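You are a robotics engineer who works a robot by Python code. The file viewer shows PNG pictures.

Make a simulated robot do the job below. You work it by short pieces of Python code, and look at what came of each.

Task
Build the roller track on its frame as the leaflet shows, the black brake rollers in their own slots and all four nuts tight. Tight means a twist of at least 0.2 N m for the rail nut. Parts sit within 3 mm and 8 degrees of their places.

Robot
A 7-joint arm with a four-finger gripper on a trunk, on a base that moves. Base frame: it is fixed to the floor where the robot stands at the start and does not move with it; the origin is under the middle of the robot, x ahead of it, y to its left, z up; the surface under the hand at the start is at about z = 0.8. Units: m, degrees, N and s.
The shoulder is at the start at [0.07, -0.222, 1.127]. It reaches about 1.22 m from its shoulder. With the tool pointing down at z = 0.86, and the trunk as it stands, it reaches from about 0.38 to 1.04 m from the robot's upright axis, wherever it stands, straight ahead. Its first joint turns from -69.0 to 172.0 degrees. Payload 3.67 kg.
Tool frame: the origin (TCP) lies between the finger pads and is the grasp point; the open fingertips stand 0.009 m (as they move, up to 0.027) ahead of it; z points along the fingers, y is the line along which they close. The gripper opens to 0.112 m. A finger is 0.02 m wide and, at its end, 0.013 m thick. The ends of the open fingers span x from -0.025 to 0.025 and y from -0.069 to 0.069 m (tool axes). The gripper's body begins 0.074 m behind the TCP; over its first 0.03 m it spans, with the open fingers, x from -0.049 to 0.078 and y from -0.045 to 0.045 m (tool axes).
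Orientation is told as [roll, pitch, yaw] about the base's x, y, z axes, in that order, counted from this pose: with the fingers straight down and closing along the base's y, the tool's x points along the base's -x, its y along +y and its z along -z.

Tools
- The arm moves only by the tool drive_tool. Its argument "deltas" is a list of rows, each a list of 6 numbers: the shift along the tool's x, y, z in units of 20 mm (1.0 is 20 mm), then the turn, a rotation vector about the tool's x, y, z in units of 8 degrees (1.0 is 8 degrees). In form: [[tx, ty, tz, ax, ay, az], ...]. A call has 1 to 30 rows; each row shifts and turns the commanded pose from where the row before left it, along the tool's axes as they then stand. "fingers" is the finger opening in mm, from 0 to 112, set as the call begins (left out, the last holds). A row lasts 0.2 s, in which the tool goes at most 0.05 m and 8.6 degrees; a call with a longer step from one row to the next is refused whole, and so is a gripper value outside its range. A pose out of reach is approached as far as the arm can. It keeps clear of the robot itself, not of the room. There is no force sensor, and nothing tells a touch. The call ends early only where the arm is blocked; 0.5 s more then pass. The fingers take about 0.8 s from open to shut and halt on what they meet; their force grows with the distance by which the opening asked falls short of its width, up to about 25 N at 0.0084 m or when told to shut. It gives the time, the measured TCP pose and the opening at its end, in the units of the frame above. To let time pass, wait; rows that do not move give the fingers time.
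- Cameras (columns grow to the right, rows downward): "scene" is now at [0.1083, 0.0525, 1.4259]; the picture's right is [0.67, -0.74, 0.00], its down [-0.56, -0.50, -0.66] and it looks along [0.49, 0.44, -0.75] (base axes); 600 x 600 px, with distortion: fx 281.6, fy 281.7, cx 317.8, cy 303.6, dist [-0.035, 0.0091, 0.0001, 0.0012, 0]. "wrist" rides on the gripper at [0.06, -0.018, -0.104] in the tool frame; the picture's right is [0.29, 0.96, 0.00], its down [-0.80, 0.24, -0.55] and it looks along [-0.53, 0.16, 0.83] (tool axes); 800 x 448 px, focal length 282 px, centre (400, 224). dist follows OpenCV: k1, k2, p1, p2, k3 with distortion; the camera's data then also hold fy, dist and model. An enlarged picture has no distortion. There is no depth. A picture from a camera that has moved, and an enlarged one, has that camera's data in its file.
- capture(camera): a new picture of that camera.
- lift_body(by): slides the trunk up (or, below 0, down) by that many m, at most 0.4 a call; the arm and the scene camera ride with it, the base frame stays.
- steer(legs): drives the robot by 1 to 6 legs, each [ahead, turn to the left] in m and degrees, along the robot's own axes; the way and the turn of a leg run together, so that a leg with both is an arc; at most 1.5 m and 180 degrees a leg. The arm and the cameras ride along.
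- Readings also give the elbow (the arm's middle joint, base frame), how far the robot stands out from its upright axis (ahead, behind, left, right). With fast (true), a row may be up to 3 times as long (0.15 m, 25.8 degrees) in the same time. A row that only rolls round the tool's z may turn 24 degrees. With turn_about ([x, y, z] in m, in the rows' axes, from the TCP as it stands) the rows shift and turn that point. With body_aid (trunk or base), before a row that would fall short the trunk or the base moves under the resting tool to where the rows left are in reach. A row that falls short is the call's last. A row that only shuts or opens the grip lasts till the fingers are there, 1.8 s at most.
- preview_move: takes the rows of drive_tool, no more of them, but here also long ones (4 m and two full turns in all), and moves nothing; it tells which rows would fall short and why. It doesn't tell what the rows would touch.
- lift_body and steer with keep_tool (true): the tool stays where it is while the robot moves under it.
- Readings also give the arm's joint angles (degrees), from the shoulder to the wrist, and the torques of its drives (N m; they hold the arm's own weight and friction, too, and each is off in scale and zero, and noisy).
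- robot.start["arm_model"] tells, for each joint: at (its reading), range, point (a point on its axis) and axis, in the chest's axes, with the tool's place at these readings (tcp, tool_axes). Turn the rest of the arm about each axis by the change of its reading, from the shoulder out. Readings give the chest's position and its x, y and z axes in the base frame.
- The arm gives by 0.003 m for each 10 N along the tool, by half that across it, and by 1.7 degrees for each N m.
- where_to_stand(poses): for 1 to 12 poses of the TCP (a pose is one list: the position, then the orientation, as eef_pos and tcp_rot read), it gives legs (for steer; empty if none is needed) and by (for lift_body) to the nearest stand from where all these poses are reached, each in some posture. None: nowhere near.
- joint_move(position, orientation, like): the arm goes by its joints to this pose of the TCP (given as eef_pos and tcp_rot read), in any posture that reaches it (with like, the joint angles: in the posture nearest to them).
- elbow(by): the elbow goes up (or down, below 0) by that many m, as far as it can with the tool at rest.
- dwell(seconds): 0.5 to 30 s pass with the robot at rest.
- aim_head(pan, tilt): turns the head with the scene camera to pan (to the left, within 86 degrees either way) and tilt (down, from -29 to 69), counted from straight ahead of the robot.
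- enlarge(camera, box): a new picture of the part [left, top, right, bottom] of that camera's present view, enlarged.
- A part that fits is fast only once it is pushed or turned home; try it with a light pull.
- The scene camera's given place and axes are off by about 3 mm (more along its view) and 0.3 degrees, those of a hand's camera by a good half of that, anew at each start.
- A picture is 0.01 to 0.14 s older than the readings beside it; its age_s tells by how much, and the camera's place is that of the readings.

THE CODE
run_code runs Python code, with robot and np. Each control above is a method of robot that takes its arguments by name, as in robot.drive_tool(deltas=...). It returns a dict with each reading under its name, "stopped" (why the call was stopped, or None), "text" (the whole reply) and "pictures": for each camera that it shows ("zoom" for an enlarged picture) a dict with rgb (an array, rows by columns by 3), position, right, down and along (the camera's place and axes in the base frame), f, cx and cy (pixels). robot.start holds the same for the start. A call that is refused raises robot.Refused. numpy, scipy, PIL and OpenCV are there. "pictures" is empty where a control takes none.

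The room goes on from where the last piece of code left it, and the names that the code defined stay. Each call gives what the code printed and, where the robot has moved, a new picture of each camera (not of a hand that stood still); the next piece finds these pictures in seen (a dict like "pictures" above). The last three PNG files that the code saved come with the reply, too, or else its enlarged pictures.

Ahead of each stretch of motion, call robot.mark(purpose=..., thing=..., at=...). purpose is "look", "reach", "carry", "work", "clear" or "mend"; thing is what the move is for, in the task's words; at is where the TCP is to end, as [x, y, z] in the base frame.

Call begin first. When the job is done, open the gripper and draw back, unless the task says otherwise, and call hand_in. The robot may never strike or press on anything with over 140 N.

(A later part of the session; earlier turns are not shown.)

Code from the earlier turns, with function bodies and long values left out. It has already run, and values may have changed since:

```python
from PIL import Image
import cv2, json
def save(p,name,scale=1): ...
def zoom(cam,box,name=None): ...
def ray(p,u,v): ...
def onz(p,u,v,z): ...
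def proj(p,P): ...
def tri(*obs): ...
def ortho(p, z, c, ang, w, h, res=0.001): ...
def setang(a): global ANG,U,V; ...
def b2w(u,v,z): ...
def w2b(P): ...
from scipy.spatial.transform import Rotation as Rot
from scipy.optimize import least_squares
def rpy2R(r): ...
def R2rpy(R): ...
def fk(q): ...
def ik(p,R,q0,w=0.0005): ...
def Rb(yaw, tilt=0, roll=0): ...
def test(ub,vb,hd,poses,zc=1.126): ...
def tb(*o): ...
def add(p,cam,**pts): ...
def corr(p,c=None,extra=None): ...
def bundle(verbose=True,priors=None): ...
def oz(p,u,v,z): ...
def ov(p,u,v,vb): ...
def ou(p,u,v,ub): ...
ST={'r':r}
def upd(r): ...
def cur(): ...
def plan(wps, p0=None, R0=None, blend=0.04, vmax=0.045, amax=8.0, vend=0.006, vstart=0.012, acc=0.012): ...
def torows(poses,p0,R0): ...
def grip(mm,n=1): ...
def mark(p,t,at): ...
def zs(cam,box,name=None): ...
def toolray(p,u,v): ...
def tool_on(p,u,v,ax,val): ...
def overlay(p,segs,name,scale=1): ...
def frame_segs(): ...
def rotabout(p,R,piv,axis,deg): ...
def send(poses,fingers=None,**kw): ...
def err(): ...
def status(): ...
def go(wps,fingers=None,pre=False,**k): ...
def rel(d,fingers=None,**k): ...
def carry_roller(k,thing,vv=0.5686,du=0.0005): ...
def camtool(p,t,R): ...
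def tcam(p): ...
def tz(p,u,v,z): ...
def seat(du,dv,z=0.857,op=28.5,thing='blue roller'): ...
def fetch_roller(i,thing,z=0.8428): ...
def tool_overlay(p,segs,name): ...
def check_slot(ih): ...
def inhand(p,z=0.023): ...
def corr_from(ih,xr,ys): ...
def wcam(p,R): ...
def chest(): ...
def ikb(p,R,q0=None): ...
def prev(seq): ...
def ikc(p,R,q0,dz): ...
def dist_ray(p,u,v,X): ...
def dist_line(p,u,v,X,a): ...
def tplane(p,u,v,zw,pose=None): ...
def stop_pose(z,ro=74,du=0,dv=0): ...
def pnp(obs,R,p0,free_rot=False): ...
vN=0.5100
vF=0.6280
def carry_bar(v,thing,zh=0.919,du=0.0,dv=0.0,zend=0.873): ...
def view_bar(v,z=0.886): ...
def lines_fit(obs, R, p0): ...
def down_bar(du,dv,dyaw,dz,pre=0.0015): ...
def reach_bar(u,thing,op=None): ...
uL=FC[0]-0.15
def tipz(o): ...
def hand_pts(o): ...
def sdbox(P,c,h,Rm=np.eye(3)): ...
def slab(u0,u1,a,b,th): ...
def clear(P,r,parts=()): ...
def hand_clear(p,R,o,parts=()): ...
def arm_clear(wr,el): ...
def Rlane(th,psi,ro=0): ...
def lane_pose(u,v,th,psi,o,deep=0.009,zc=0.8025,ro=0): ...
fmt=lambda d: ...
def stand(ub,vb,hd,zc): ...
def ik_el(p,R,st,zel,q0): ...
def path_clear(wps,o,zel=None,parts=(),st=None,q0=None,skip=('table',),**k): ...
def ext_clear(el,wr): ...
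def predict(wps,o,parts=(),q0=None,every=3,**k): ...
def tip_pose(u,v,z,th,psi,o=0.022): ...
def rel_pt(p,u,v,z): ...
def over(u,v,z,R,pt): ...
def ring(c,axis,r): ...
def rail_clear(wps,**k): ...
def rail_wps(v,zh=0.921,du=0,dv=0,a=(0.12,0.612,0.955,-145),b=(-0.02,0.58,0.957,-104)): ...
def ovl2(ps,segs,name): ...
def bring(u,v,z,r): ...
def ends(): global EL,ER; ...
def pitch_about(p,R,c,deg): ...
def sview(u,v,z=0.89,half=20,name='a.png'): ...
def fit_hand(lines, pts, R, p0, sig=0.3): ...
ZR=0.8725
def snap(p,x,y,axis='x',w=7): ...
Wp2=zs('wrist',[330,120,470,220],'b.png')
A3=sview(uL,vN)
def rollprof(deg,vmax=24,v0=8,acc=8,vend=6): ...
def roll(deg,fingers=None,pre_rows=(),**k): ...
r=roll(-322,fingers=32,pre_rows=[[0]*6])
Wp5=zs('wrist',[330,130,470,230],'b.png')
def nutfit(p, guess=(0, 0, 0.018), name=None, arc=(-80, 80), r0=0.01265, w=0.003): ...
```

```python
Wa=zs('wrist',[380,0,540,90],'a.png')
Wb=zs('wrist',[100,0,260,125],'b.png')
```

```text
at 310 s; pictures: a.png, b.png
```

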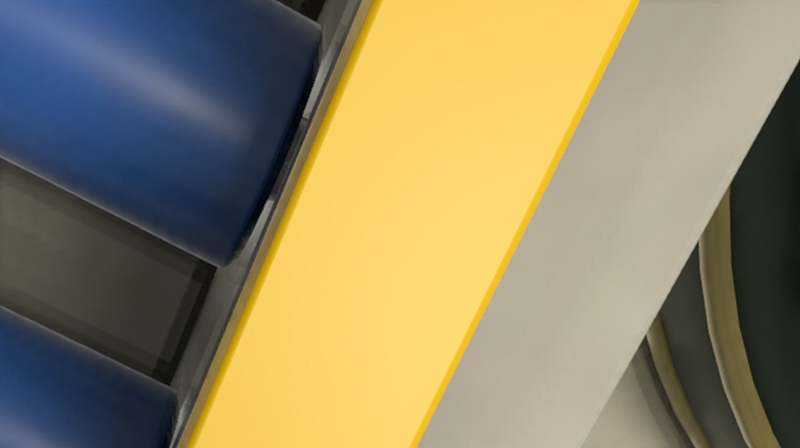

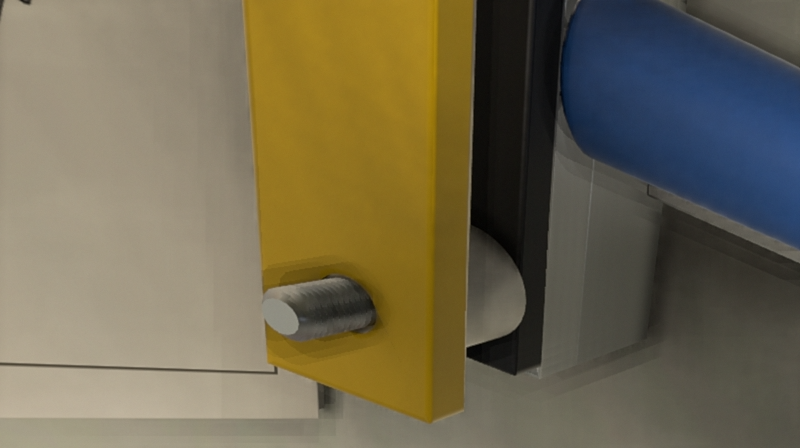

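```python
t0,R0=ST['chain']
lines=[(Wa,*snap(Wa,374,3),'v',vN+0.0098,ZR),(Wa,*snap(Wa,190,443),'v',vN+0.0098,ZR),(Wa,*snap(Wa,638,3),'v',vN-0.0102,ZR),(Wa,*snap(Wa,420,443),'v',vN-0.0102,ZR),
 (Wb,244,3,'v',vF+0.01,ZR),(Wb,437,3,'v',vF-0.01,ZR)]
pts=[(Wb,267,364,(uL-0.012,vF+0.01,ZR)),(Wb,431,423,(uL-0.012,vF-0.01,ZR))]
t,Rr=fit_hand(lines,pts,R0,t0)
c=np.array([-0.0014,-0.0006,0.0213]); print('nut top',w2b(t+Rr@c).round(4))
# stud tip height above rail
for z in (0.884,0.885,0.886): print(z,w2b(t+Rr@tplane(Wb,281,316,z,pose=(t,Rr))).round(4))
print('hole',w2b(t+Rr@tplane(Wb,348,304,ZR,pose=(t,Rr))).round(4))
```

```text
res [-0.4 -0.4  0.3  0.3 -0.1  0.  -0.2  0.2  0.2  0.1] x [ 2.48  0.45 -3.75 -0.36 -0.14  0.17]
nut top [-0.3644  0.5106  0.8914]
0.884 [-0.3642  0.6281  0.884 ]
0.885 [-0.3637  0.6275  0.885 ]
0.886 [-0.3632  0.6268  0.886 ]
hole [-0.3642  0.6281  0.8725]
at 310 s; pictures: none, as the robot has not moved
```

```python
r=rel((-0.0009,0.0005,-0.0050),vend=0.002,vstart=0.002,acc=0.001,vmax=0.003)
Wp6=zs('wrist',[330,130,470,230]); print(nutfit(Wp6,arc=(-95,95)))
r=roll(324,fingers=14,pre_rows=[[0]*6])
print(r['joint torques'], w2b(np.array(r['elbow'])))
A6=sview(uL,vN)
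Wp7=zs('wrist',[330,130,470,230],'b.png')
```

```text
t 310.7 b [-0.3648  0.5099  0.9101] rpy [ 0.1  0.2 96.1] err [ 1.6 -0.4 -1.4 -0.1 -0.2  0. ] open 0.0317 q [  93   19   87  111   92   88 -162] 
(array([ 0.0002, -0.0003,  0.0157]), 190, np.float64(0.13))
t 314.8 b [-0.3644  0.5104  0.9107] rpy [  0.1   0.  132.3] err [ 2.   0.1 -0.8 -0.1 -0.1  0.2] open 0.0234 q [ 98  18  81 111  95  82 162] 
[43.55, 1.51, 19.12, -0.3, 0.09, 0.47, -0.02] [0.0846 0.6702 1.2004]
at 315 s; pictures: scene, wrist, a.png, b.png
```

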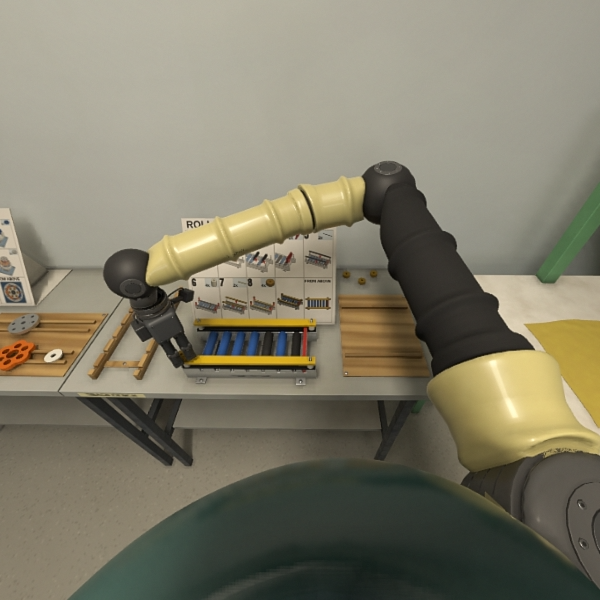

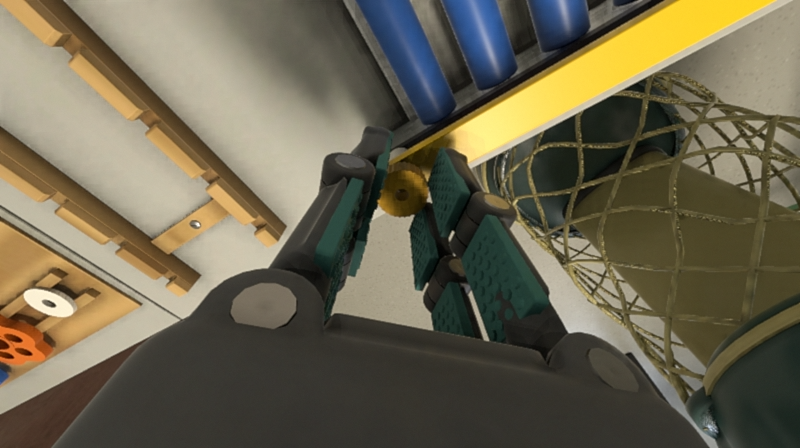

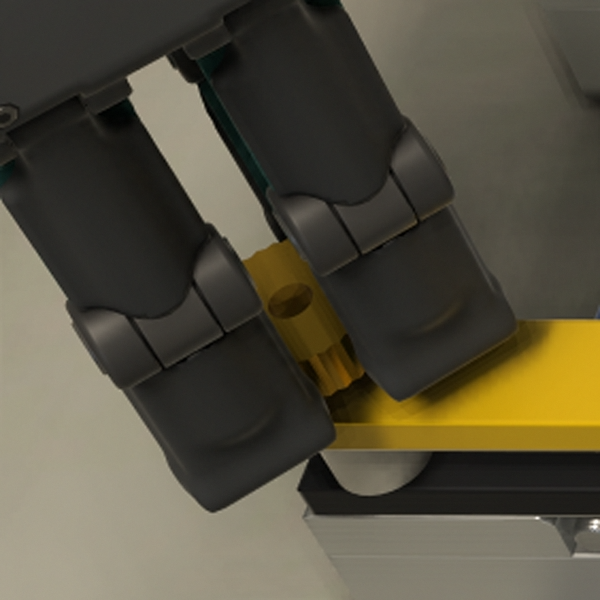

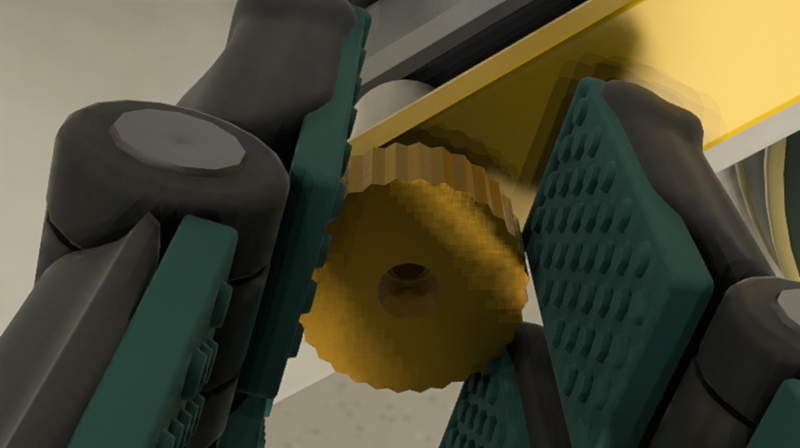

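```python
r=roll(-324,fingers=32,pre_rows=[[0]*6])
print(r['joint torques'])
Wp8=zs('wrist',[330,130,470,230],'b.png'); print(nutfit(Wp8,arc=(-95,95)))
Image.fromarray(np.hstack([Wp6['rgb'][80:420,230:580],Wp8['rgb'][80:420,230:580]]).astype(np.uint8)).resize((1400,680),Image.BICUBIC).save('a.png')
```

```text
t 319.4 b [-0.3647  0.5093  0.9103] rpy [ 0.   0.  96.2] err [ 1.7 -1.  -1.2  0.   0.   0.2] open 0.0316 q [  93   19   87  111   92   87 -162] 
[42.34, -2.36, 19.37, 0.15, 0.16, -0.07, -0.14]
(array([0.0001, 0.    , 0.0171]), 190, np.float64(0.13))
at 319 s; pictures: scene, wrist, b.png, a.png
```

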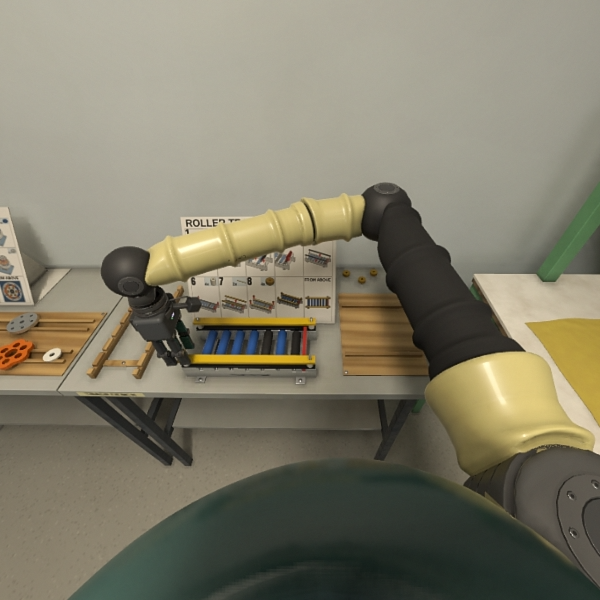

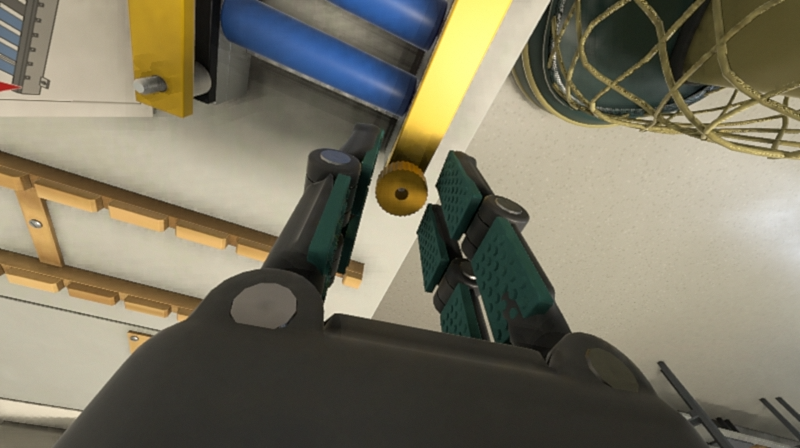

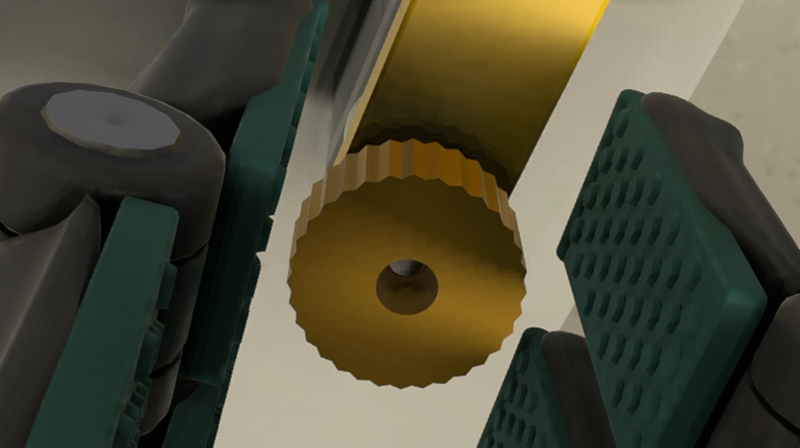

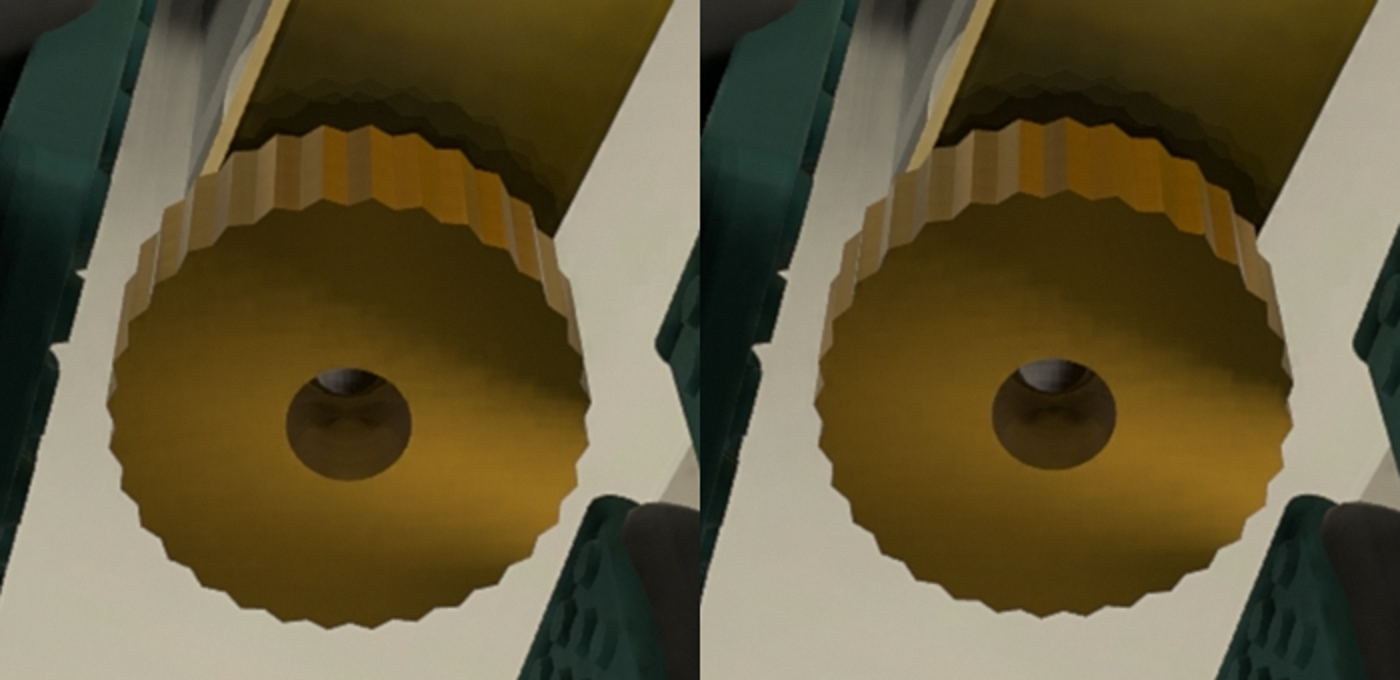

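```python
def stroke(deg=324):
    r=roll(deg,fingers=14,pre_rows=[[0]*6]); tq=r['joint torques']
    print('  j7 torque',tq[6],'q7',r['joint angles'][6],'stopped',r['stopped']); return r
def back(deg=324):
    r=roll(-deg,fingers=32,pre_rows=[[0]*6])
    W=zs('wrist',[330,130,470,230]); print('  nut',nutfit(W,arc=(-95,95)),'j7 torque',r['joint torques'][6]); return W
Ws_=[Wp8]
for i in range(2):
    r=stroke()
    if r['stopped'] or abs(r['joint torques'][6])>0.33: break
    Ws_.append(back())
Image.fromarray(np.hstack([w['rgb'][80:420,230:580] for w in Ws_]).astype(np.uint8)).save('a.png')
```

```text
t 323.5 b [-0.3649  0.5094  0.9083] rpy [  0.1  -0.1 132.1] err [ 1.5 -0.9 -3.2 -0.1  0.   0.1] open 0.0236 q [ 99  18  81 111  96  81 162] 
  j7 torque -0.21 q7 162.0 stopped None
t 327.7 b [-0.3649  0.5085  0.9097] rpy [ 0.2  0.4 96.4] err [ 1.5 -1.8 -1.8 -0.2 -0.4  0.4] open 0.0316 q [  93   19   87  111   92   88 -162] 
  nut (array([ 0.0002, -0.0008,  0.0182]), 190, np.float64(0.13)) j7 torque -0.09
t 331.9 b [-0.3641  0.5097  0.9101] rpy [  0.2   0.2 132. ] err [ 2.3 -0.6 -1.4 -0.  -0.3 -0.1] open 0.0231 q [ 99  18  81 111  96  81 162] 
  j7 torque -0.08 q7 162.0 stopped None
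t 336.1 b [-0.3642  0.5095  0.9099] rpy [ 0.1  0.1 96.2] err [ 2.2 -0.8 -1.6 -0.1 -0.1  0.1] open 0.0324 q [  91   19   87  111   90   87 -162] 
  nut (array([-0.0001,  0.    ,  0.0186]), 190, np.float64(0.13)) j7 torque -0.08
at 336 s; pictures: scene, wrist, a.png
```

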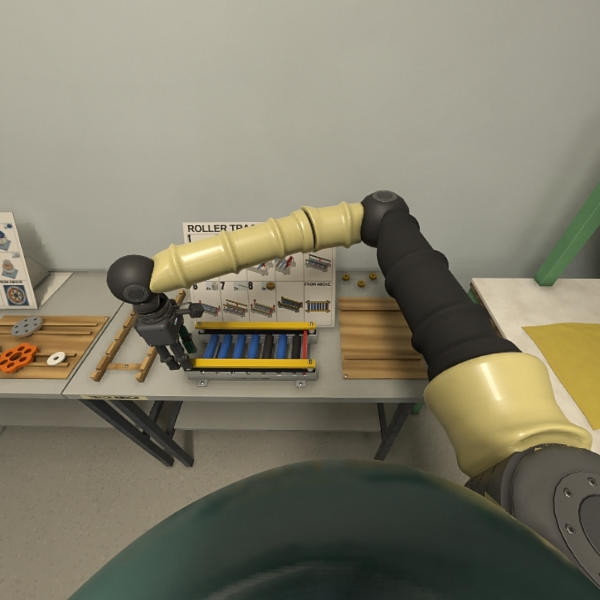

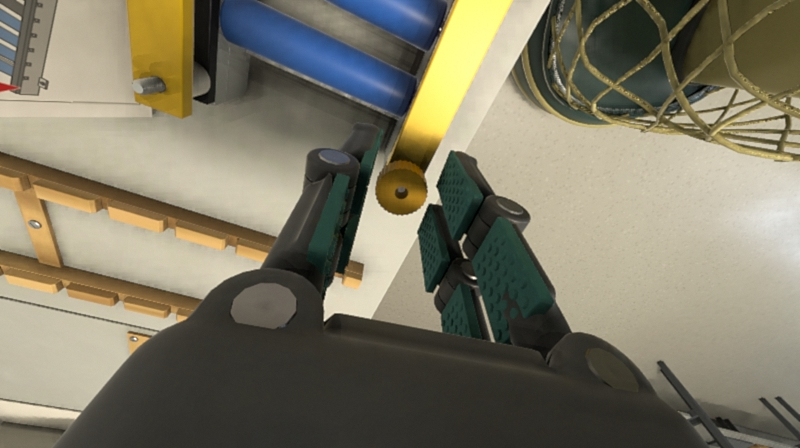

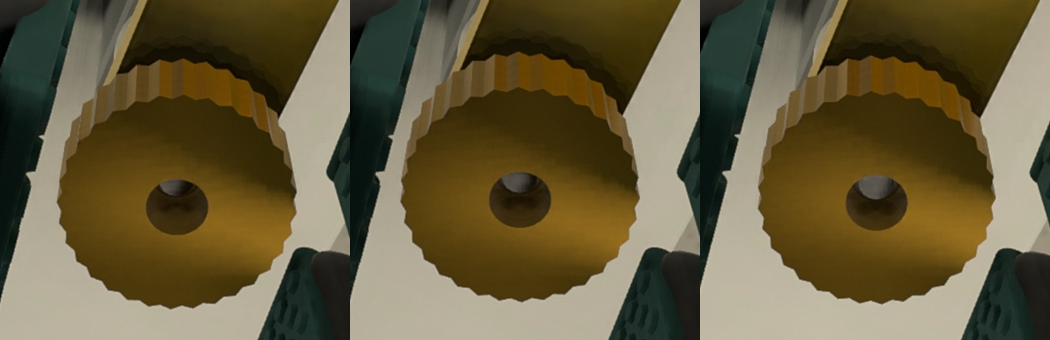

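```python
r=stroke()
print([robot.capture(camera='wrist').get('joint torques') for _ in range(3)])
A6=sview(uL,vN)
Wp7=zs('wrist',[330,130,470,230],'b.png')
```

```text
t 340.7 b [-0.3649  0.5093  0.9099] rpy [  0.1   0.1 132.3] err [ 1.5 -1.  -1.6 -0.  -0.1  0.2] open 0.0231 q [ 91  19  86 111  90  86 162] 
  j7 torque -0.24 q7 162.3 stopped None
[None, None, None]
at 341 s; pictures: scene, wrist, a.png, b.png
```

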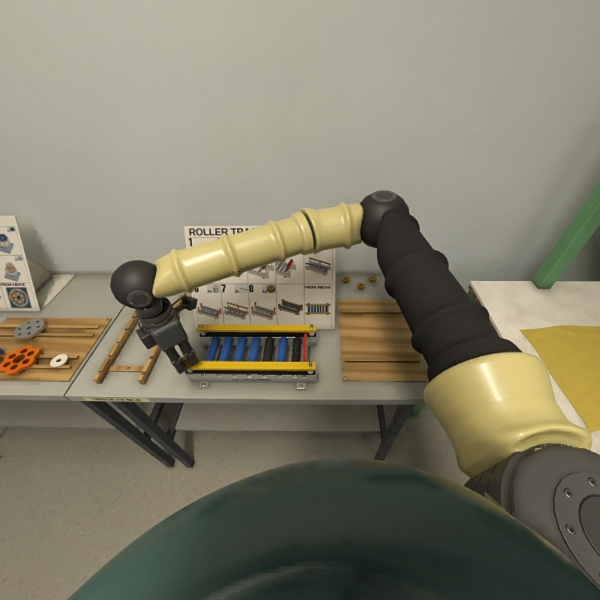

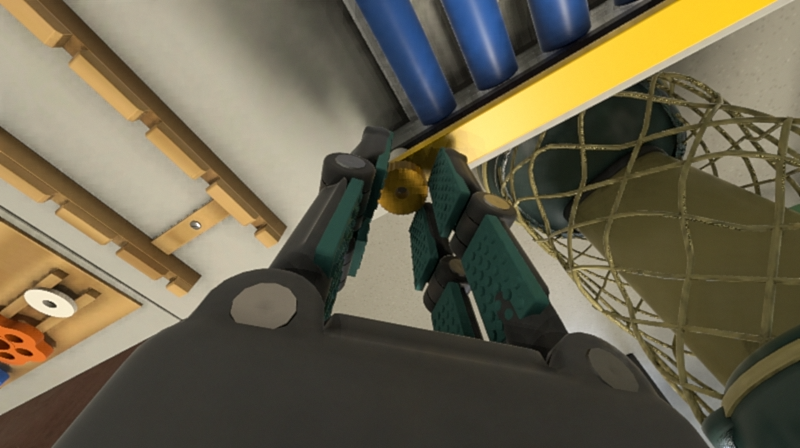

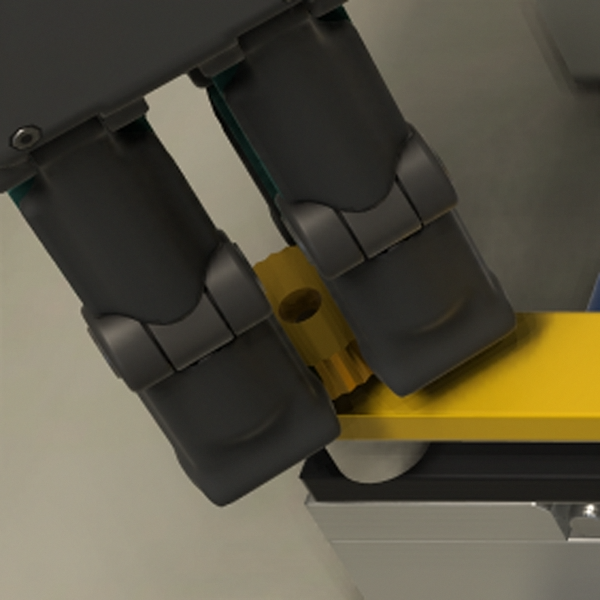

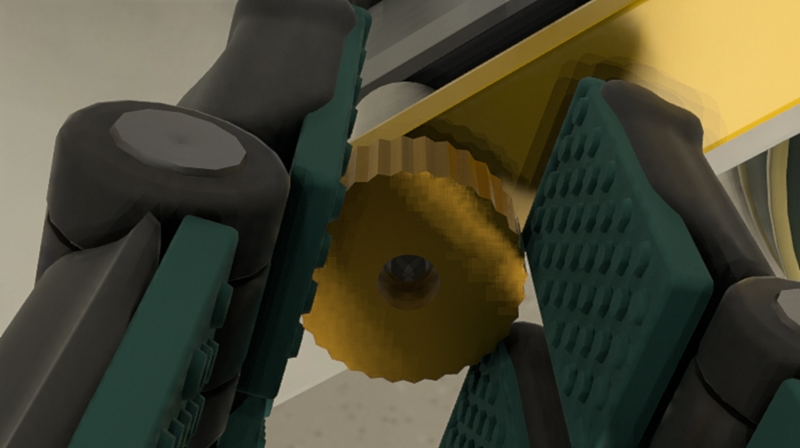

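```python
Wq0=zs('wrist',[362,158,442,222])
r=roll(5,vmax=2.5,v0=2.5,vend=2.5); print(r['joint torques'], r['joint angles'])
Wq1=zs('wrist',[362,158,442,222])
Image.fromarray(np.vstack([Wq0['rgb'],Wq1['rgb']]).astype(np.uint8)).save('a.png')
```

```text
t 341.4 b [-0.3649  0.5093  0.9099] rpy [  0.1   0.  127.5] err [ 1.5 -1.  -1.6 -0.1 -0.1  0.4] open 0.0231 q [ 92  19  86 111  90  86 167] 
[48.0, -0.29, 25.22, -0.64, -0.23, 0.04, -0.21] [91.5, 18.6, 85.6, 111.0, 89.9, 85.9, 167.0]
at 341 s; pictures: scene, wrist, a.png
```

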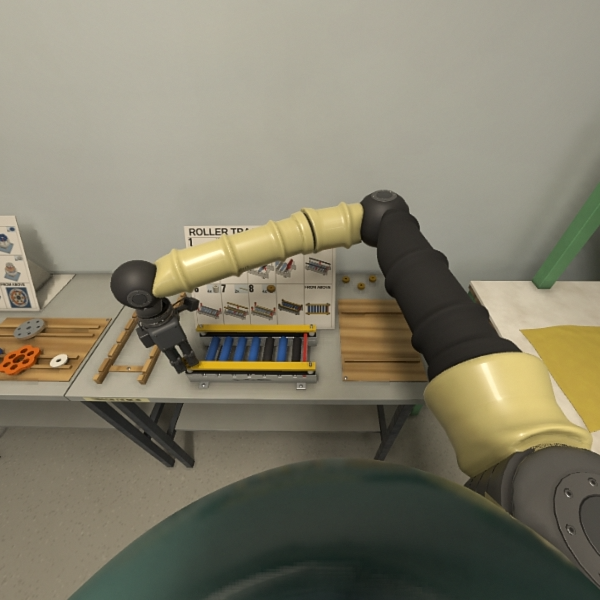

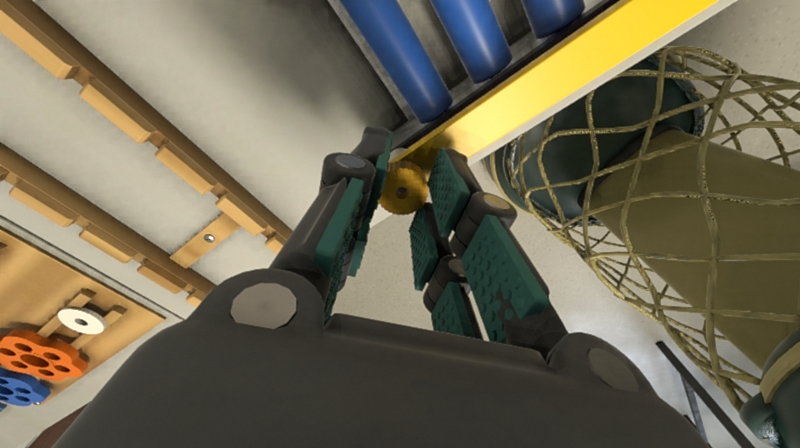

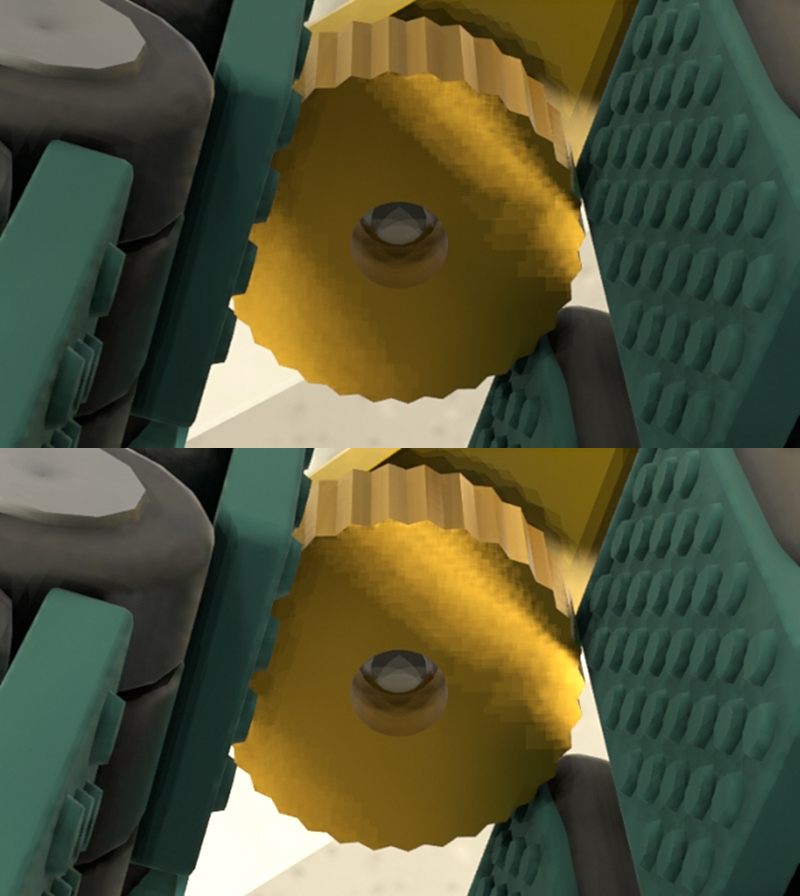

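```python
def back(deg=324,dz=0.0):
    pre=[[0]*6]+([[0,0,dz/0.02,0,0,-0.75]] if dz else [])
    r=roll(-deg+(6 if dz else 0),fingers=32,pre_rows=pre,v0=14 if dz else 8)
    W=zs('wrist',[330,130,470,230]); print('  nut',nutfit(W,arc=(-95,95)),'j7 torque',r['joint torques'][6]); return W
Ws_.append(back(329,0.003))
r=stroke(); print(r['joint torques'])
Wq1=zs('wrist',[362,158,442,222],'b.png')
Image.fromarray(np.hstack([w['rgb'][80:420,230:580] for w in Ws_]).astype(np.uint8)).save('a.png')
```

```text
t 346.5 b [-0.3645  0.5089  0.9069] rpy [-0.1  0.3 96.2] err [ 1.9 -1.4 -1.6  0.1 -0.3  0.2] open 0.0322 q [  92   18   85  111   90   86 -162] 
  nut (array([-0.0001, -0.0008,  0.0177]), 190, np.float64(0.13)) j7 torque -0.13
t 350.6 b [-0.3639  0.5094  0.908 ] rpy [  0.2  -0.1 133. ] err [ 2.5 -0.9 -0.5 -0.2 -0.1  1.1] open 0.0234 q [ 93  18  83 111  91  84 161] 
  j7 torque 0.53 q7 161.2 stopped None
[42.05, -0.23, 16.43, 1.84, 0.86, 0.81, 0.53]
at 351 s; pictures: scene, wrist, b.png, a.png
```

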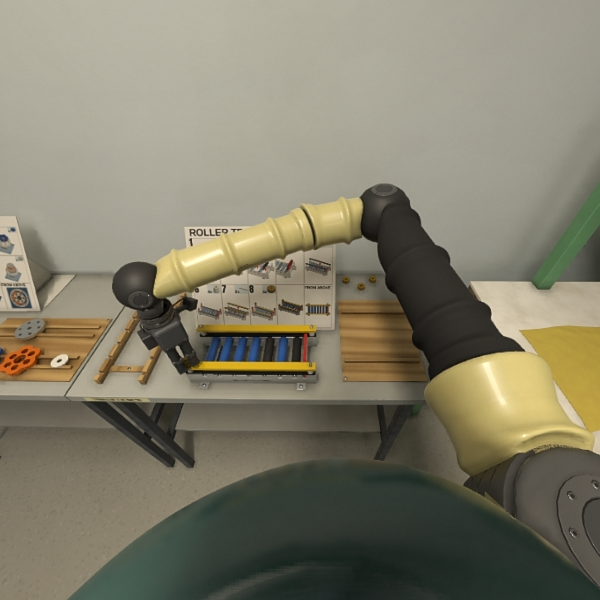

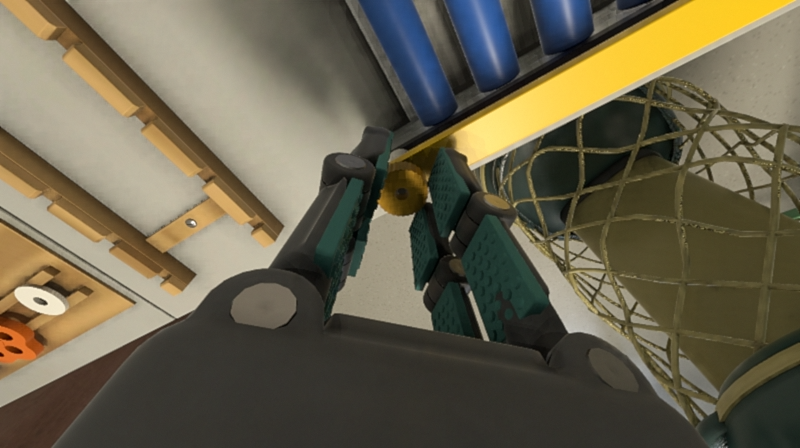

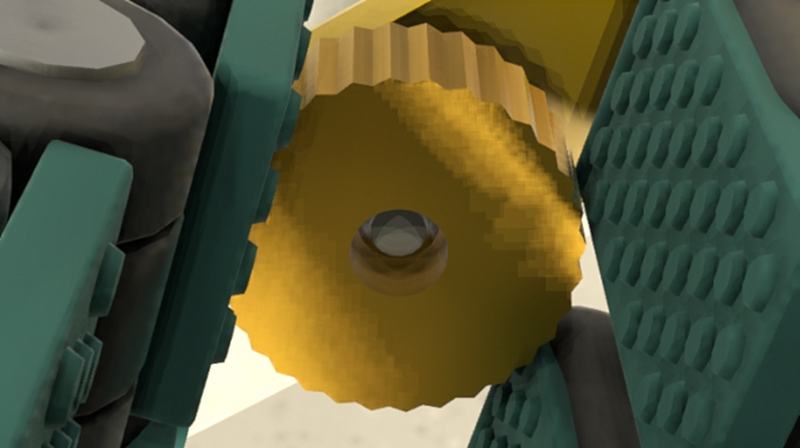

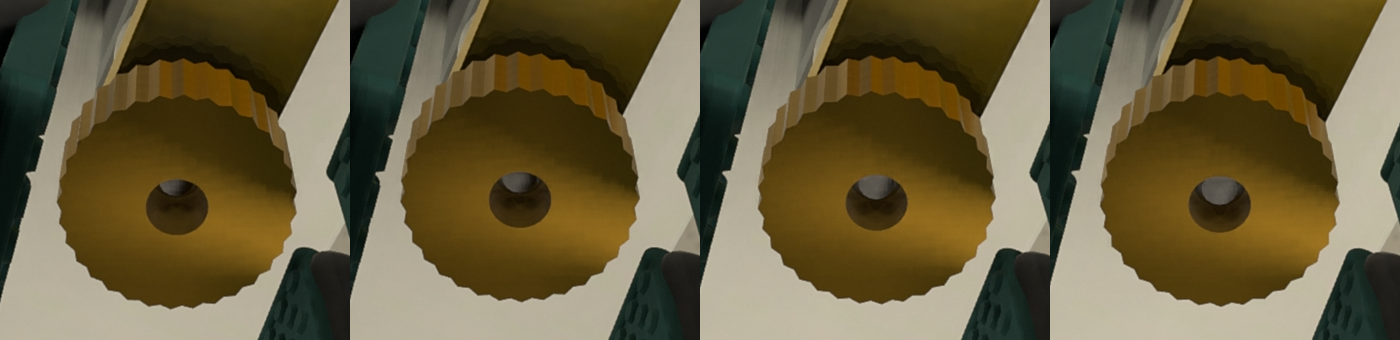

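```python
PARTS={'nut1':(0.0503,0.9013,0.013,0.016),'nut2':(0.1458,0.9062,0.013,0.016),'nut4':(0.1009,0.8671,0.013,0.016)}
def Rlean(yaw,lean): return Rot.from_rotvec(np.radians(lean)*b2w(1,0,0)).as_matrix()@Rb(yaw)
def nut_pose(u,v,R,zt=0.0165,ztop=0.816): return b2w(u,v,ztop)-R@np.array([0,0,zt])
for n,(u,v,_,_) in PARTS.items():
    for yaw in (0,-20,-90,90):
        for lean in (0,3,5):
            if n=='nut4' and lean: continue
            R=Rlean(yaw,lean); p=nut_pose(u,v,R)
            d=hand_clear(p,R,0.033,[(k,x) for k,x in PARTS.items() if k!=n and (n=='nut4' or k!='nut4')]); d.pop('table')
            q,e,el,wr=ik_el(p,R,chest(),1.13,np.array([90,70,85,95,90,90,-40-(yaw+90) if yaw<90 else 140.]))
            print(n,yaw,lean,fmt(d),q.round().astype(int),round(e,3),fmt(arm_clear(wr,el)))
print(chest()[0])
```

```text
nut1 0 0 {'wall': 2, 'base': 16, 'leaf': 30, 'board': 51} [  86   57   85   90   87   81 -124] 0.0 {'wall': 7, 'leaf': 32, 'sR': 119, 'board': 201}
nut1 0 3 {'wall': 7, 'base': 16, 'leaf': 21, 'board': 51} [  85   58   85   92   85   79 -122] 0.0 {'wall': 19, 'leaf': 23, 'sR': 113, 'board': 197}
nut1 0 5 {'wall': 11, 'leaf': 15, 'base': 16, 'board': 51} [  85   58   85   94   83   78 -121] 0.0 {'leaf': 17, 'wall': 27, 'sR': 109, 'board': 195}
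nut1 -20 0 {'wall': -2, 'base': 18, 'leaf': 30, 'board': 43} [  86   57   85   90   87   81 -104] 0.0 {'wall': 7, 'leaf': 32, 'sR': 119, 'board': 201}
nut1 -20 3 {'wall': 3, 'base': 19, 'leaf': 21, 'board': 42} [  85   58   85   92   85   79 -102] 0.0 {'wall': 19, 'leaf': 23, 'sR': 113, 'board': 197}
nut1 -20 5 {'wall': 6, 'leaf': 15, 'base': 19, 'board': 42} [  85   58   85   94   83   78 -101] 0.0 {'leaf': 17, 'wall': 27, 'sR': 109, 'board': 195}
nut1 -90 0 {'wall': 5, 'base': 20, 'leaf': 30, 'board': 47} [ 86  57  85  90  87  81 -34] 0.0 {'wall': 7, 'leaf': 32, 'sR': 120, 'board': 201}
nut1 -90 3 {'wall': 14, 'base': 20, 'leaf': 21, 'board': 47} [ 85  58  85  92  85  79 -32] 0.0 {'wall': 19, 'leaf': 23, 'sR': 113, 'board': 197}
nut1 -90 5 {'leaf': 15, 'wall': 17, 'base': 19, 'board': 46} [ 85  58  85  94  83  78 -31] 0.0 {'leaf': 17, 'wall': 27, 'sR': 109, 'board': 195}
nut1 90 0 {'wall': 5, 'base': 20, 'leaf': 30, 'board': 47} [ 86  57  85  90  87  81 146] 0.0 {'wall': 7, 'leaf': 32, 'sR': 119, 'board': 201}
nut1 90 3 {'wall': 14, 'base': 20, 'leaf': 21, 'board': 47} [ 85  58  85  92  85  79 148] 0.0 {'wall': 19, 'leaf': 23, 'sR': 113, 'board': 197}
nut1 90 5 {'leaf': 15, 'wall': 17, 'base': 19, 'board': 46} [ 85  58  85  94  83  78 149] 0.0 {'leaf': 17, 'wall': 28, 'sR': 109, 'board': 195}
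nut2 0 0 {'wall': -3, 'nut1': 53, 'board': 56, 'leaf': 110} [  84   65   86   91   87   81 -131] 0.0 {'wall': 2, 'leaf': 112, 'board': 201, 'sR': 202}
nut2 0 3 {'wall': 2, 'nut1': 53, 'board': 56, 'leaf': 105} [  84   66   86   93   85   79 -130] 0.0 {'wall': 14, 'leaf': 107, 'sR': 197, 'board': 198}
nut2 0 5 {'wall': 6, 'nut1': 53, 'board': 55, 'leaf': 102} [  84   66   86   94   83   78 -129] 0.0 {'wall': 23, 'leaf': 104, 'sR': 194, 'board': 196}
nut2 -20 0 {'wall': -7, 'nut1': 47, 'board': 48, 'base': 106} [  84   65   86   91   87   81 -111] 0.0 {'wall': 2, 'leaf': 112, 'board': 201, 'sR': 202}
nut2 -20 3 {'wall': -2, 'nut1': 47, 'board': 47, 'leaf': 105} [  84   66   86   93   85   79 -110] 0.0 {'wall': 14, 'leaf': 107, 'sR': 197, 'board': 198}
nut2 -20 5 {'wall': 2, 'nut1': 47, 'board': 47, 'leaf': 102} [  84   66   86   94   83   78 -109] 0.0 {'wall': 23, 'leaf': 104, 'sR': 194, 'board': 196}
nut2 -90 0 {'wall': 0, 'board': 52, 'nut1': 58, 'leaf': 102} [ 84  65  86  91  87  81 -41] 0.0 {'wall': 2, 'leaf': 112, 'board': 201, 'sR': 202}
nut2 -90 3 {'wall': 9, 'board': 51, 'nut1': 58, 'leaf': 98} [ 84  66  86  93  85  79 -40] 0.0 {'wall': 14, 'leaf': 107, 'sR': 197, 'board': 198}
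nut2 -90 5 {'wall': 12, 'board': 51, 'nut1': 58, 'leaf': 96} [ 84  66  86  94  83  78 -39] 0.0 {'wall': 23, 'leaf': 104, 'sR': 194, 'board': 196}
nut2 90 0 {'wall': 0, 'board': 52, 'nut1': 58, 'leaf': 110} [ 84  65  86  91  87  81 139] 0.0 {'wall': 2, 'leaf': 111, 'board': 201, 'sR': 201}
nut2 90 3 {'wall': 9, 'board': 51, 'nut1': 58, 'leaf': 105} [ 84  66  86  93  85  79 140] 0.0 {'wall': 14, 'leaf': 107, 'sR': 197, 'board': 198}
nut2 90 5 {'wall': 12, 'board': 51, 'nut1': 58, 'leaf': 102} [ 84  66  86  94  83  78 141] 0.0 {'wall': 23, 'leaf': 104, 'sR': 194, 'board': 196}
nut4 0 0 {'nut2': 8, 'nut1': 10, 'board': 17, 'wall': 36} [  85   64   86   97   86   81 -124] 0.0 {'wall': 41, 'leaf': 56, 'sR': 148, 'board': 193}
nut4 -20 0 {'board': 9, 'nut2': 14, 'nut1': 18, 'wall': 32} [  85   64   86   97   86   81 -104] 0.0 {'wall': 41, 'leaf': 56, 'sR': 148, 'board': 193}
nut4 -90 0 {'nut2': 9, 'board': 13, 'nut1': 13, 'wall': 39} [ 85  64  86  97  86  81 -34] 0.0 {'wall': 41, 'leaf': 56, 'sR': 148, 'board': 193}
nut4 90 0 {'nut2': 9, 'board': 13, 'nut1': 13, 'wall': 39} [ 85  64  86  97  86  81 146] 0.0 {'wall': 41, 'leaf': 56, 'sR': 148, 'board': 193}
[-0.0003  0.0262  1.1577]
at 351 s; pictures: none, as the robot has not moved
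```

```python
p0,R0=ST['chain']; b0=w2b(p0)
u,v=PARTS['nut4'][:2]
wps=[(b2w(b0[0],b0[1],0.945),Rb(140)),(b2w(-0.12,0.58,0.955),Rb(215)),(b2w(0.10,0.68,0.95),Rb(290)),(b2w(u,v-0.01,0.905),Rb(354)),(b2w(u,v,0.868),Rb(360))]
bl=[0.015,0.05,0.06,0.02]
q=predict(wps,0.033,list(PARTS.items()),every=2,blend=bl)
go(wps,pre=True,blend=bl)
```

```text
0 [-0.37  0.51  0.92] [ 94  18  84 111  92  84 160] 0.0 [0.08 0.67 1.19] {'a_leaf': 160, 'leaf': 161, 'base': 162, 'a_sR': 188}
2 [-0.35  0.51  0.95] [ 95  20  86 112  94  86 150] 0.0 [0.1  0.67 1.2 ] {'a_leaf': 171, 'leaf': 173, 'base': 177, 'sL': 190}
4 [-0.3   0.53  0.95] [ 95  26  86 117  93  86 133] 0.0 [0.16 0.68 1.2 ] {'leaf': 164, 'base': 170, 'sL': 177, 'a_leaf': 180}
6 [-0.25  0.54  0.95] [ 95  33  86 121  93  87 115] 0.0 [0.21 0.67 1.2 ] {'leaf': 158, 'base': 166, 'sL': 174, 'a_leaf': 190}
8 [-0.2   0.56  0.95] [ 95  39  86 124  93  87  96] 0.0 [0.27 0.67 1.2 ] {'leaf': 145, 'base': 157, 'sL': 181, 'a_leaf': 204}
10 [-0.15  0.57  0.95] [ 96  46  86 127  93  88  77] 0.0 [0.33 0.65 1.19] {'leaf': 129, 'base': 147, 'board': 169, 'sR': 170}
12 [-0.1   0.59  0.95] [ 96  52  86 129  93  88  57] 0.0 [0.38 0.63 1.19] {'leaf': 112, 'board': 135, 'base': 138, 'sR': 144}
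14 [-0.05  0.61  0.95] [ 95  58  86 129  93  89  36] 0.0 [0.43 0.6  1.18] {'leaf': 93, 'board': 114, 'sR': 123, 'base': 130}
16 [-0.01  0.63  0.95] [ 95  63  86 129  92  89  15] 0.0 [0.47 0.57 1.18] {'leaf': 77, 'board': 104, 'sR': 115, 'shelf': 121}
18 [0.04 0.65 0.95] [ 95  69  86 128  92  89  -7] 0.0 [0.51 0.54 1.18] {'leaf': 64, 'shelf': 100, 'board': 103, 'sR': 122}
20 [0.08 0.67 0.95] [ 95  73  86 126  92  90 -29] 0.0 [0.54 0.51 1.17] {'leaf': 67, 'shelf': 88, 'board': 102, 'base': 129}
22 [0.1  0.71 0.94] [ 95  74  85 122  91  89 -49] 0.0 [0.54 0.51 1.17] {'leaf': 64, 'shelf': 88, 'board': 95, 'base': 129}
24 [0.1  0.75 0.93] [ 94  72  85 116  91  88 -68] 0.0 [0.53 0.52 1.17] {'leaf': 53, 'board': 84, 'shelf': 96, 'a_leaf': 112}
26 [0.1  0.79 0.92] [ 93  69  85 110  90  87 -88] 0.0 [0.51 0.54 1.17] {'leaf': 47, 'board': 73, 'nut4': 85, 'a_leaf': 87}
28 [0.1  0.83 0.91] [  92   67   84  103   90   86 -107] 0.0 [0.49 0.56 1.16] {'leaf': 49, 'board': 62, 'wall': 65, 'nut4': 67}
30 [0.1  0.86 0.89] [  91   65   84   99   89   84 -121] 0.0 [0.48 0.57 1.16] {'board': 39, 'wall': 40, 'nut4': 43, 'a_wall': 46}
32 [0.1  0.87 0.87] [  89   64   83   98   89   83 -124] 0.0 [0.47 0.57 1.15] {'nut4': 25, 'board': 26, 'nut2': 28, 'nut1': 29}
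33 every row is in reach
at 351 s; pictures: scene, wrist
```

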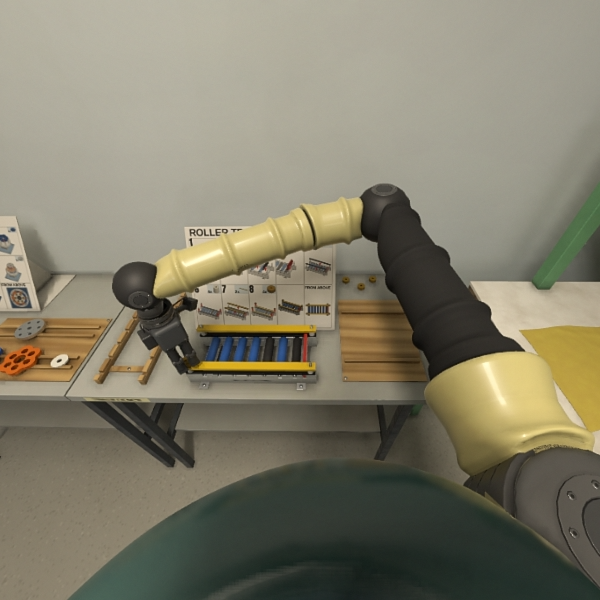

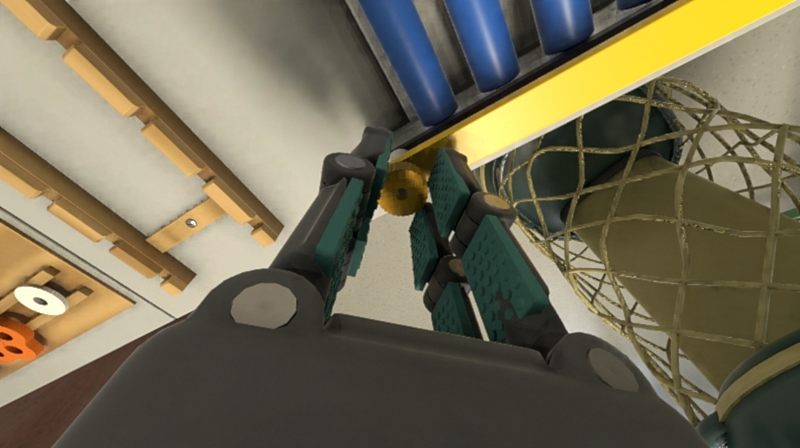

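```python
wps=[(b2w(b0[0],b0[1],0.945),Rb(143)),(b2w(-0.12,0.58,0.955),Rb(213)),(b2w(0.10,0.68,0.95),Rb(286)),(b2w(u-0.001,v-0.01,0.905),Rb(350)),(b2w(u-0.001,v,0.866),Rb(360))]
kw=dict(blend=bl,amax=8.5,vmax=0.048,vstart=0.016,acc=0.016,vend=0.008)
print(len(plan(wps,*ST['chain'],**kw)))
mark('clear','knurled nut',wps[0][0])
grip(33)
mark('reach','knurled nut',b2w(u,v,0.8325))
go(wps,**kw)
A=sview(uL,vN,0.875)
Wp=zs('wrist',[330,110,470,210]); nf=nutfit(Wp,guess=(0,0,0.051),arc=(-95,95),name='b.png',w=0.005); print(nf)
```

```text
30
t 351.2 b [-0.3635  0.5093  0.9082] rpy [  0.1   0.1 131.8] err [ 2.9 -1.  -0.3 -0.  -0.1 -0.2] open 0.0337 q [ 93  18  83 111  91  84 162] 
t 357.8 b [0.1013 0.869  0.8662] rpy [-0.   0.2 -0.1] err [ 1.4  1.9  0.2 -0.2  0.  -0. ] open 0.0337 q [  90   64   82   97   89   83 -124] 
(array([0.0022, 0.0003, 0.0484]), 190, np.float64(0.14))
at 358 s; pictures: scene, wrist, a.png, b.png
```

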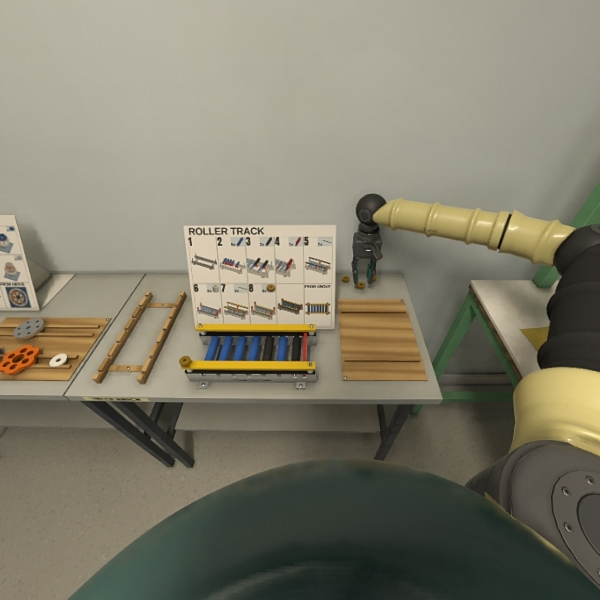

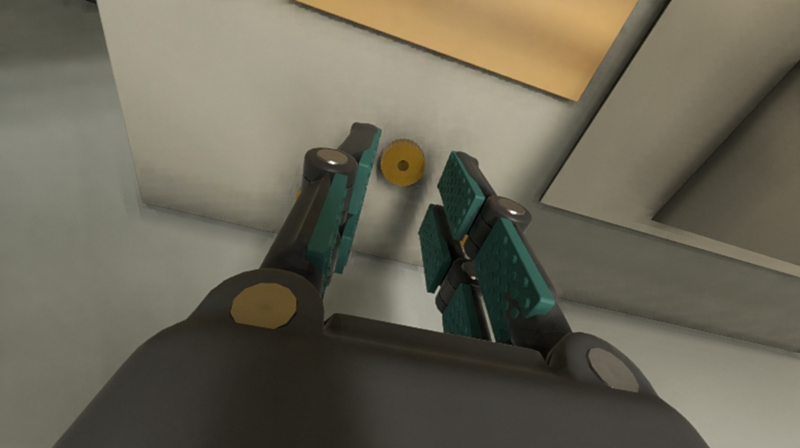

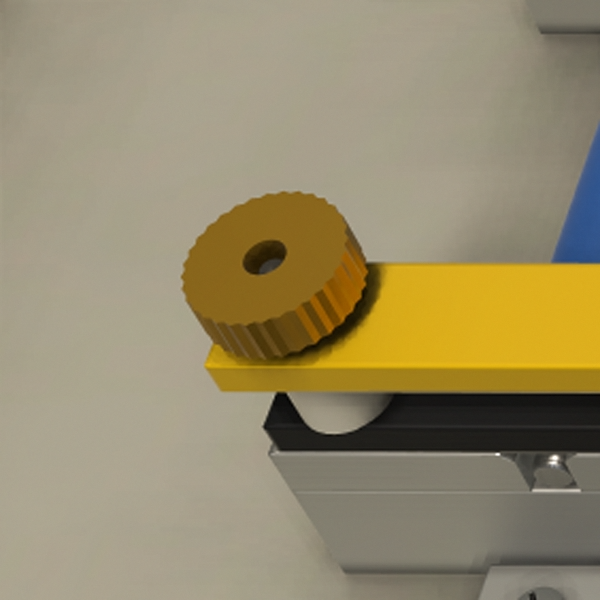

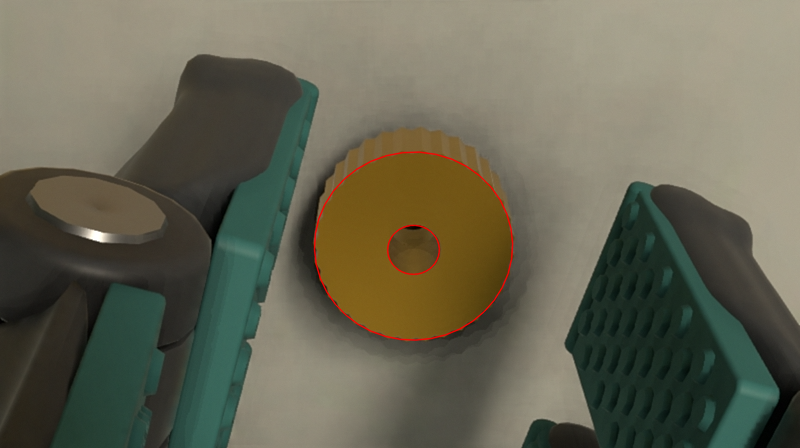

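```python
print('nut1 top',oz(A,264,257.5,0.8885),'rail corner',oz(A,205,366,0.8725))
p0,R0=ST['chain']; d=R0@np.array([0.0018,0.0003,0])
go([(p0+d+np.array([0,0,-0.014]),R0),(p0+d+np.array([0,0,-0.0335]),R0)],vmax=0.012,vstart=0.006,vend=0.003,acc=0.004,blend=0.006)
grip(14)
Wp=zs('wrist',[330,130,470,230],'b.png')
p0,R0=ST['chain']; b0=w2b(p0)
T=b2w(uL-0.002,vF+0.0003,0.9215)
wps=[(b2w(b0[0],b0[1]-0.005,0.885),Rb(0)),(b2w(0.095,0.68,0.945),Rb(15)),(b2w(-0.15,0.61,0.955),Rb(50)),(T+[0,0,0.02],Rb(79)),(T,Rb(80))]
bl=[0.025,0.07,0.06,0.012]
PARTS.pop('nut4')
q=predict(wps,0.024,list(PARTS.items()),every=3,blend=bl)
```

```text
nut1 top [-0.3652  0.509   0.8885] rail corner [-0.3768  0.4985  0.8725]
t 359.8 b [0.1009 0.8677 0.8332] rpy [-0.   0.2 -0.1] err [ 1.3  2.4  0.7 -0.2  0.  -0. ] open 0.0337 q [  89   64   81   97   88   81 -124] 
t 360.5 b [0.1009 0.8675 0.8334] rpy [0.  0.4 0.4] err [ 1.3  2.2  0.9 -0.4 -0.   0.3] open 0.0234 q [  89   64   81   97   88   81 -125] 
0 [0.1  0.86 0.84] [  90   64   82   98   89   81 -124] 0.0 [0.47 0.57 1.14] {'board': 14, 'nut1': 15, 'nut2': 15, 'wall': 39}
3 [0.1 0.8 0.9] [  94   68   83  108   90   86 -123] 0.0 [0.5  0.55 1.16] {'leaf': 49, 'board': 57, 'a_leaf': 72, 'nut1': 93}
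6 [0.08 0.69 0.94] [  96   72   85  124   92   90 -122] 0.0 [0.53 0.52 1.16] {'leaf': 55, 'board': 93, 'shelf': 98, 'base': 119}
9 [-0.04  0.64  0.95] [  96   59   86  126   93   89 -125] 0.0 [0.44 0.59 1.18] {'leaf': 67, 'sR': 99, 'board': 107, 'base': 121}
12 [-0.17  0.61  0.95] [  96   44   87  121   94   88 -133] 0.0 [0.31 0.65 1.18] {'leaf': 92, 'base': 130, 'sR': 148, 'sL': 184}
15 [-0.3   0.62  0.95] [  94   29   87  107   93   88 -149] 0.0 [0.18 0.68 1.18] {'leaf': 84, 'sL': 115, 'base': 121, 'a_leaf': 153}
18 [-0.37  0.63  0.93] [  93   21   87  100   92   87 -160] 0.0 [0.11 0.68 1.17] {'leaf': 72, 'base': 103, 'sL': 113, 'a_leaf': 141}
19 [-0.37  0.63  0.92] [  93   21   86  100   92   87 -160] 0.0 [0.11 0.68 1.17] {'leaf': 69, 'base': 97, 'sL': 112, 'a_leaf': 139}
at 361 s; pictures: scene, wrist, b.png
```

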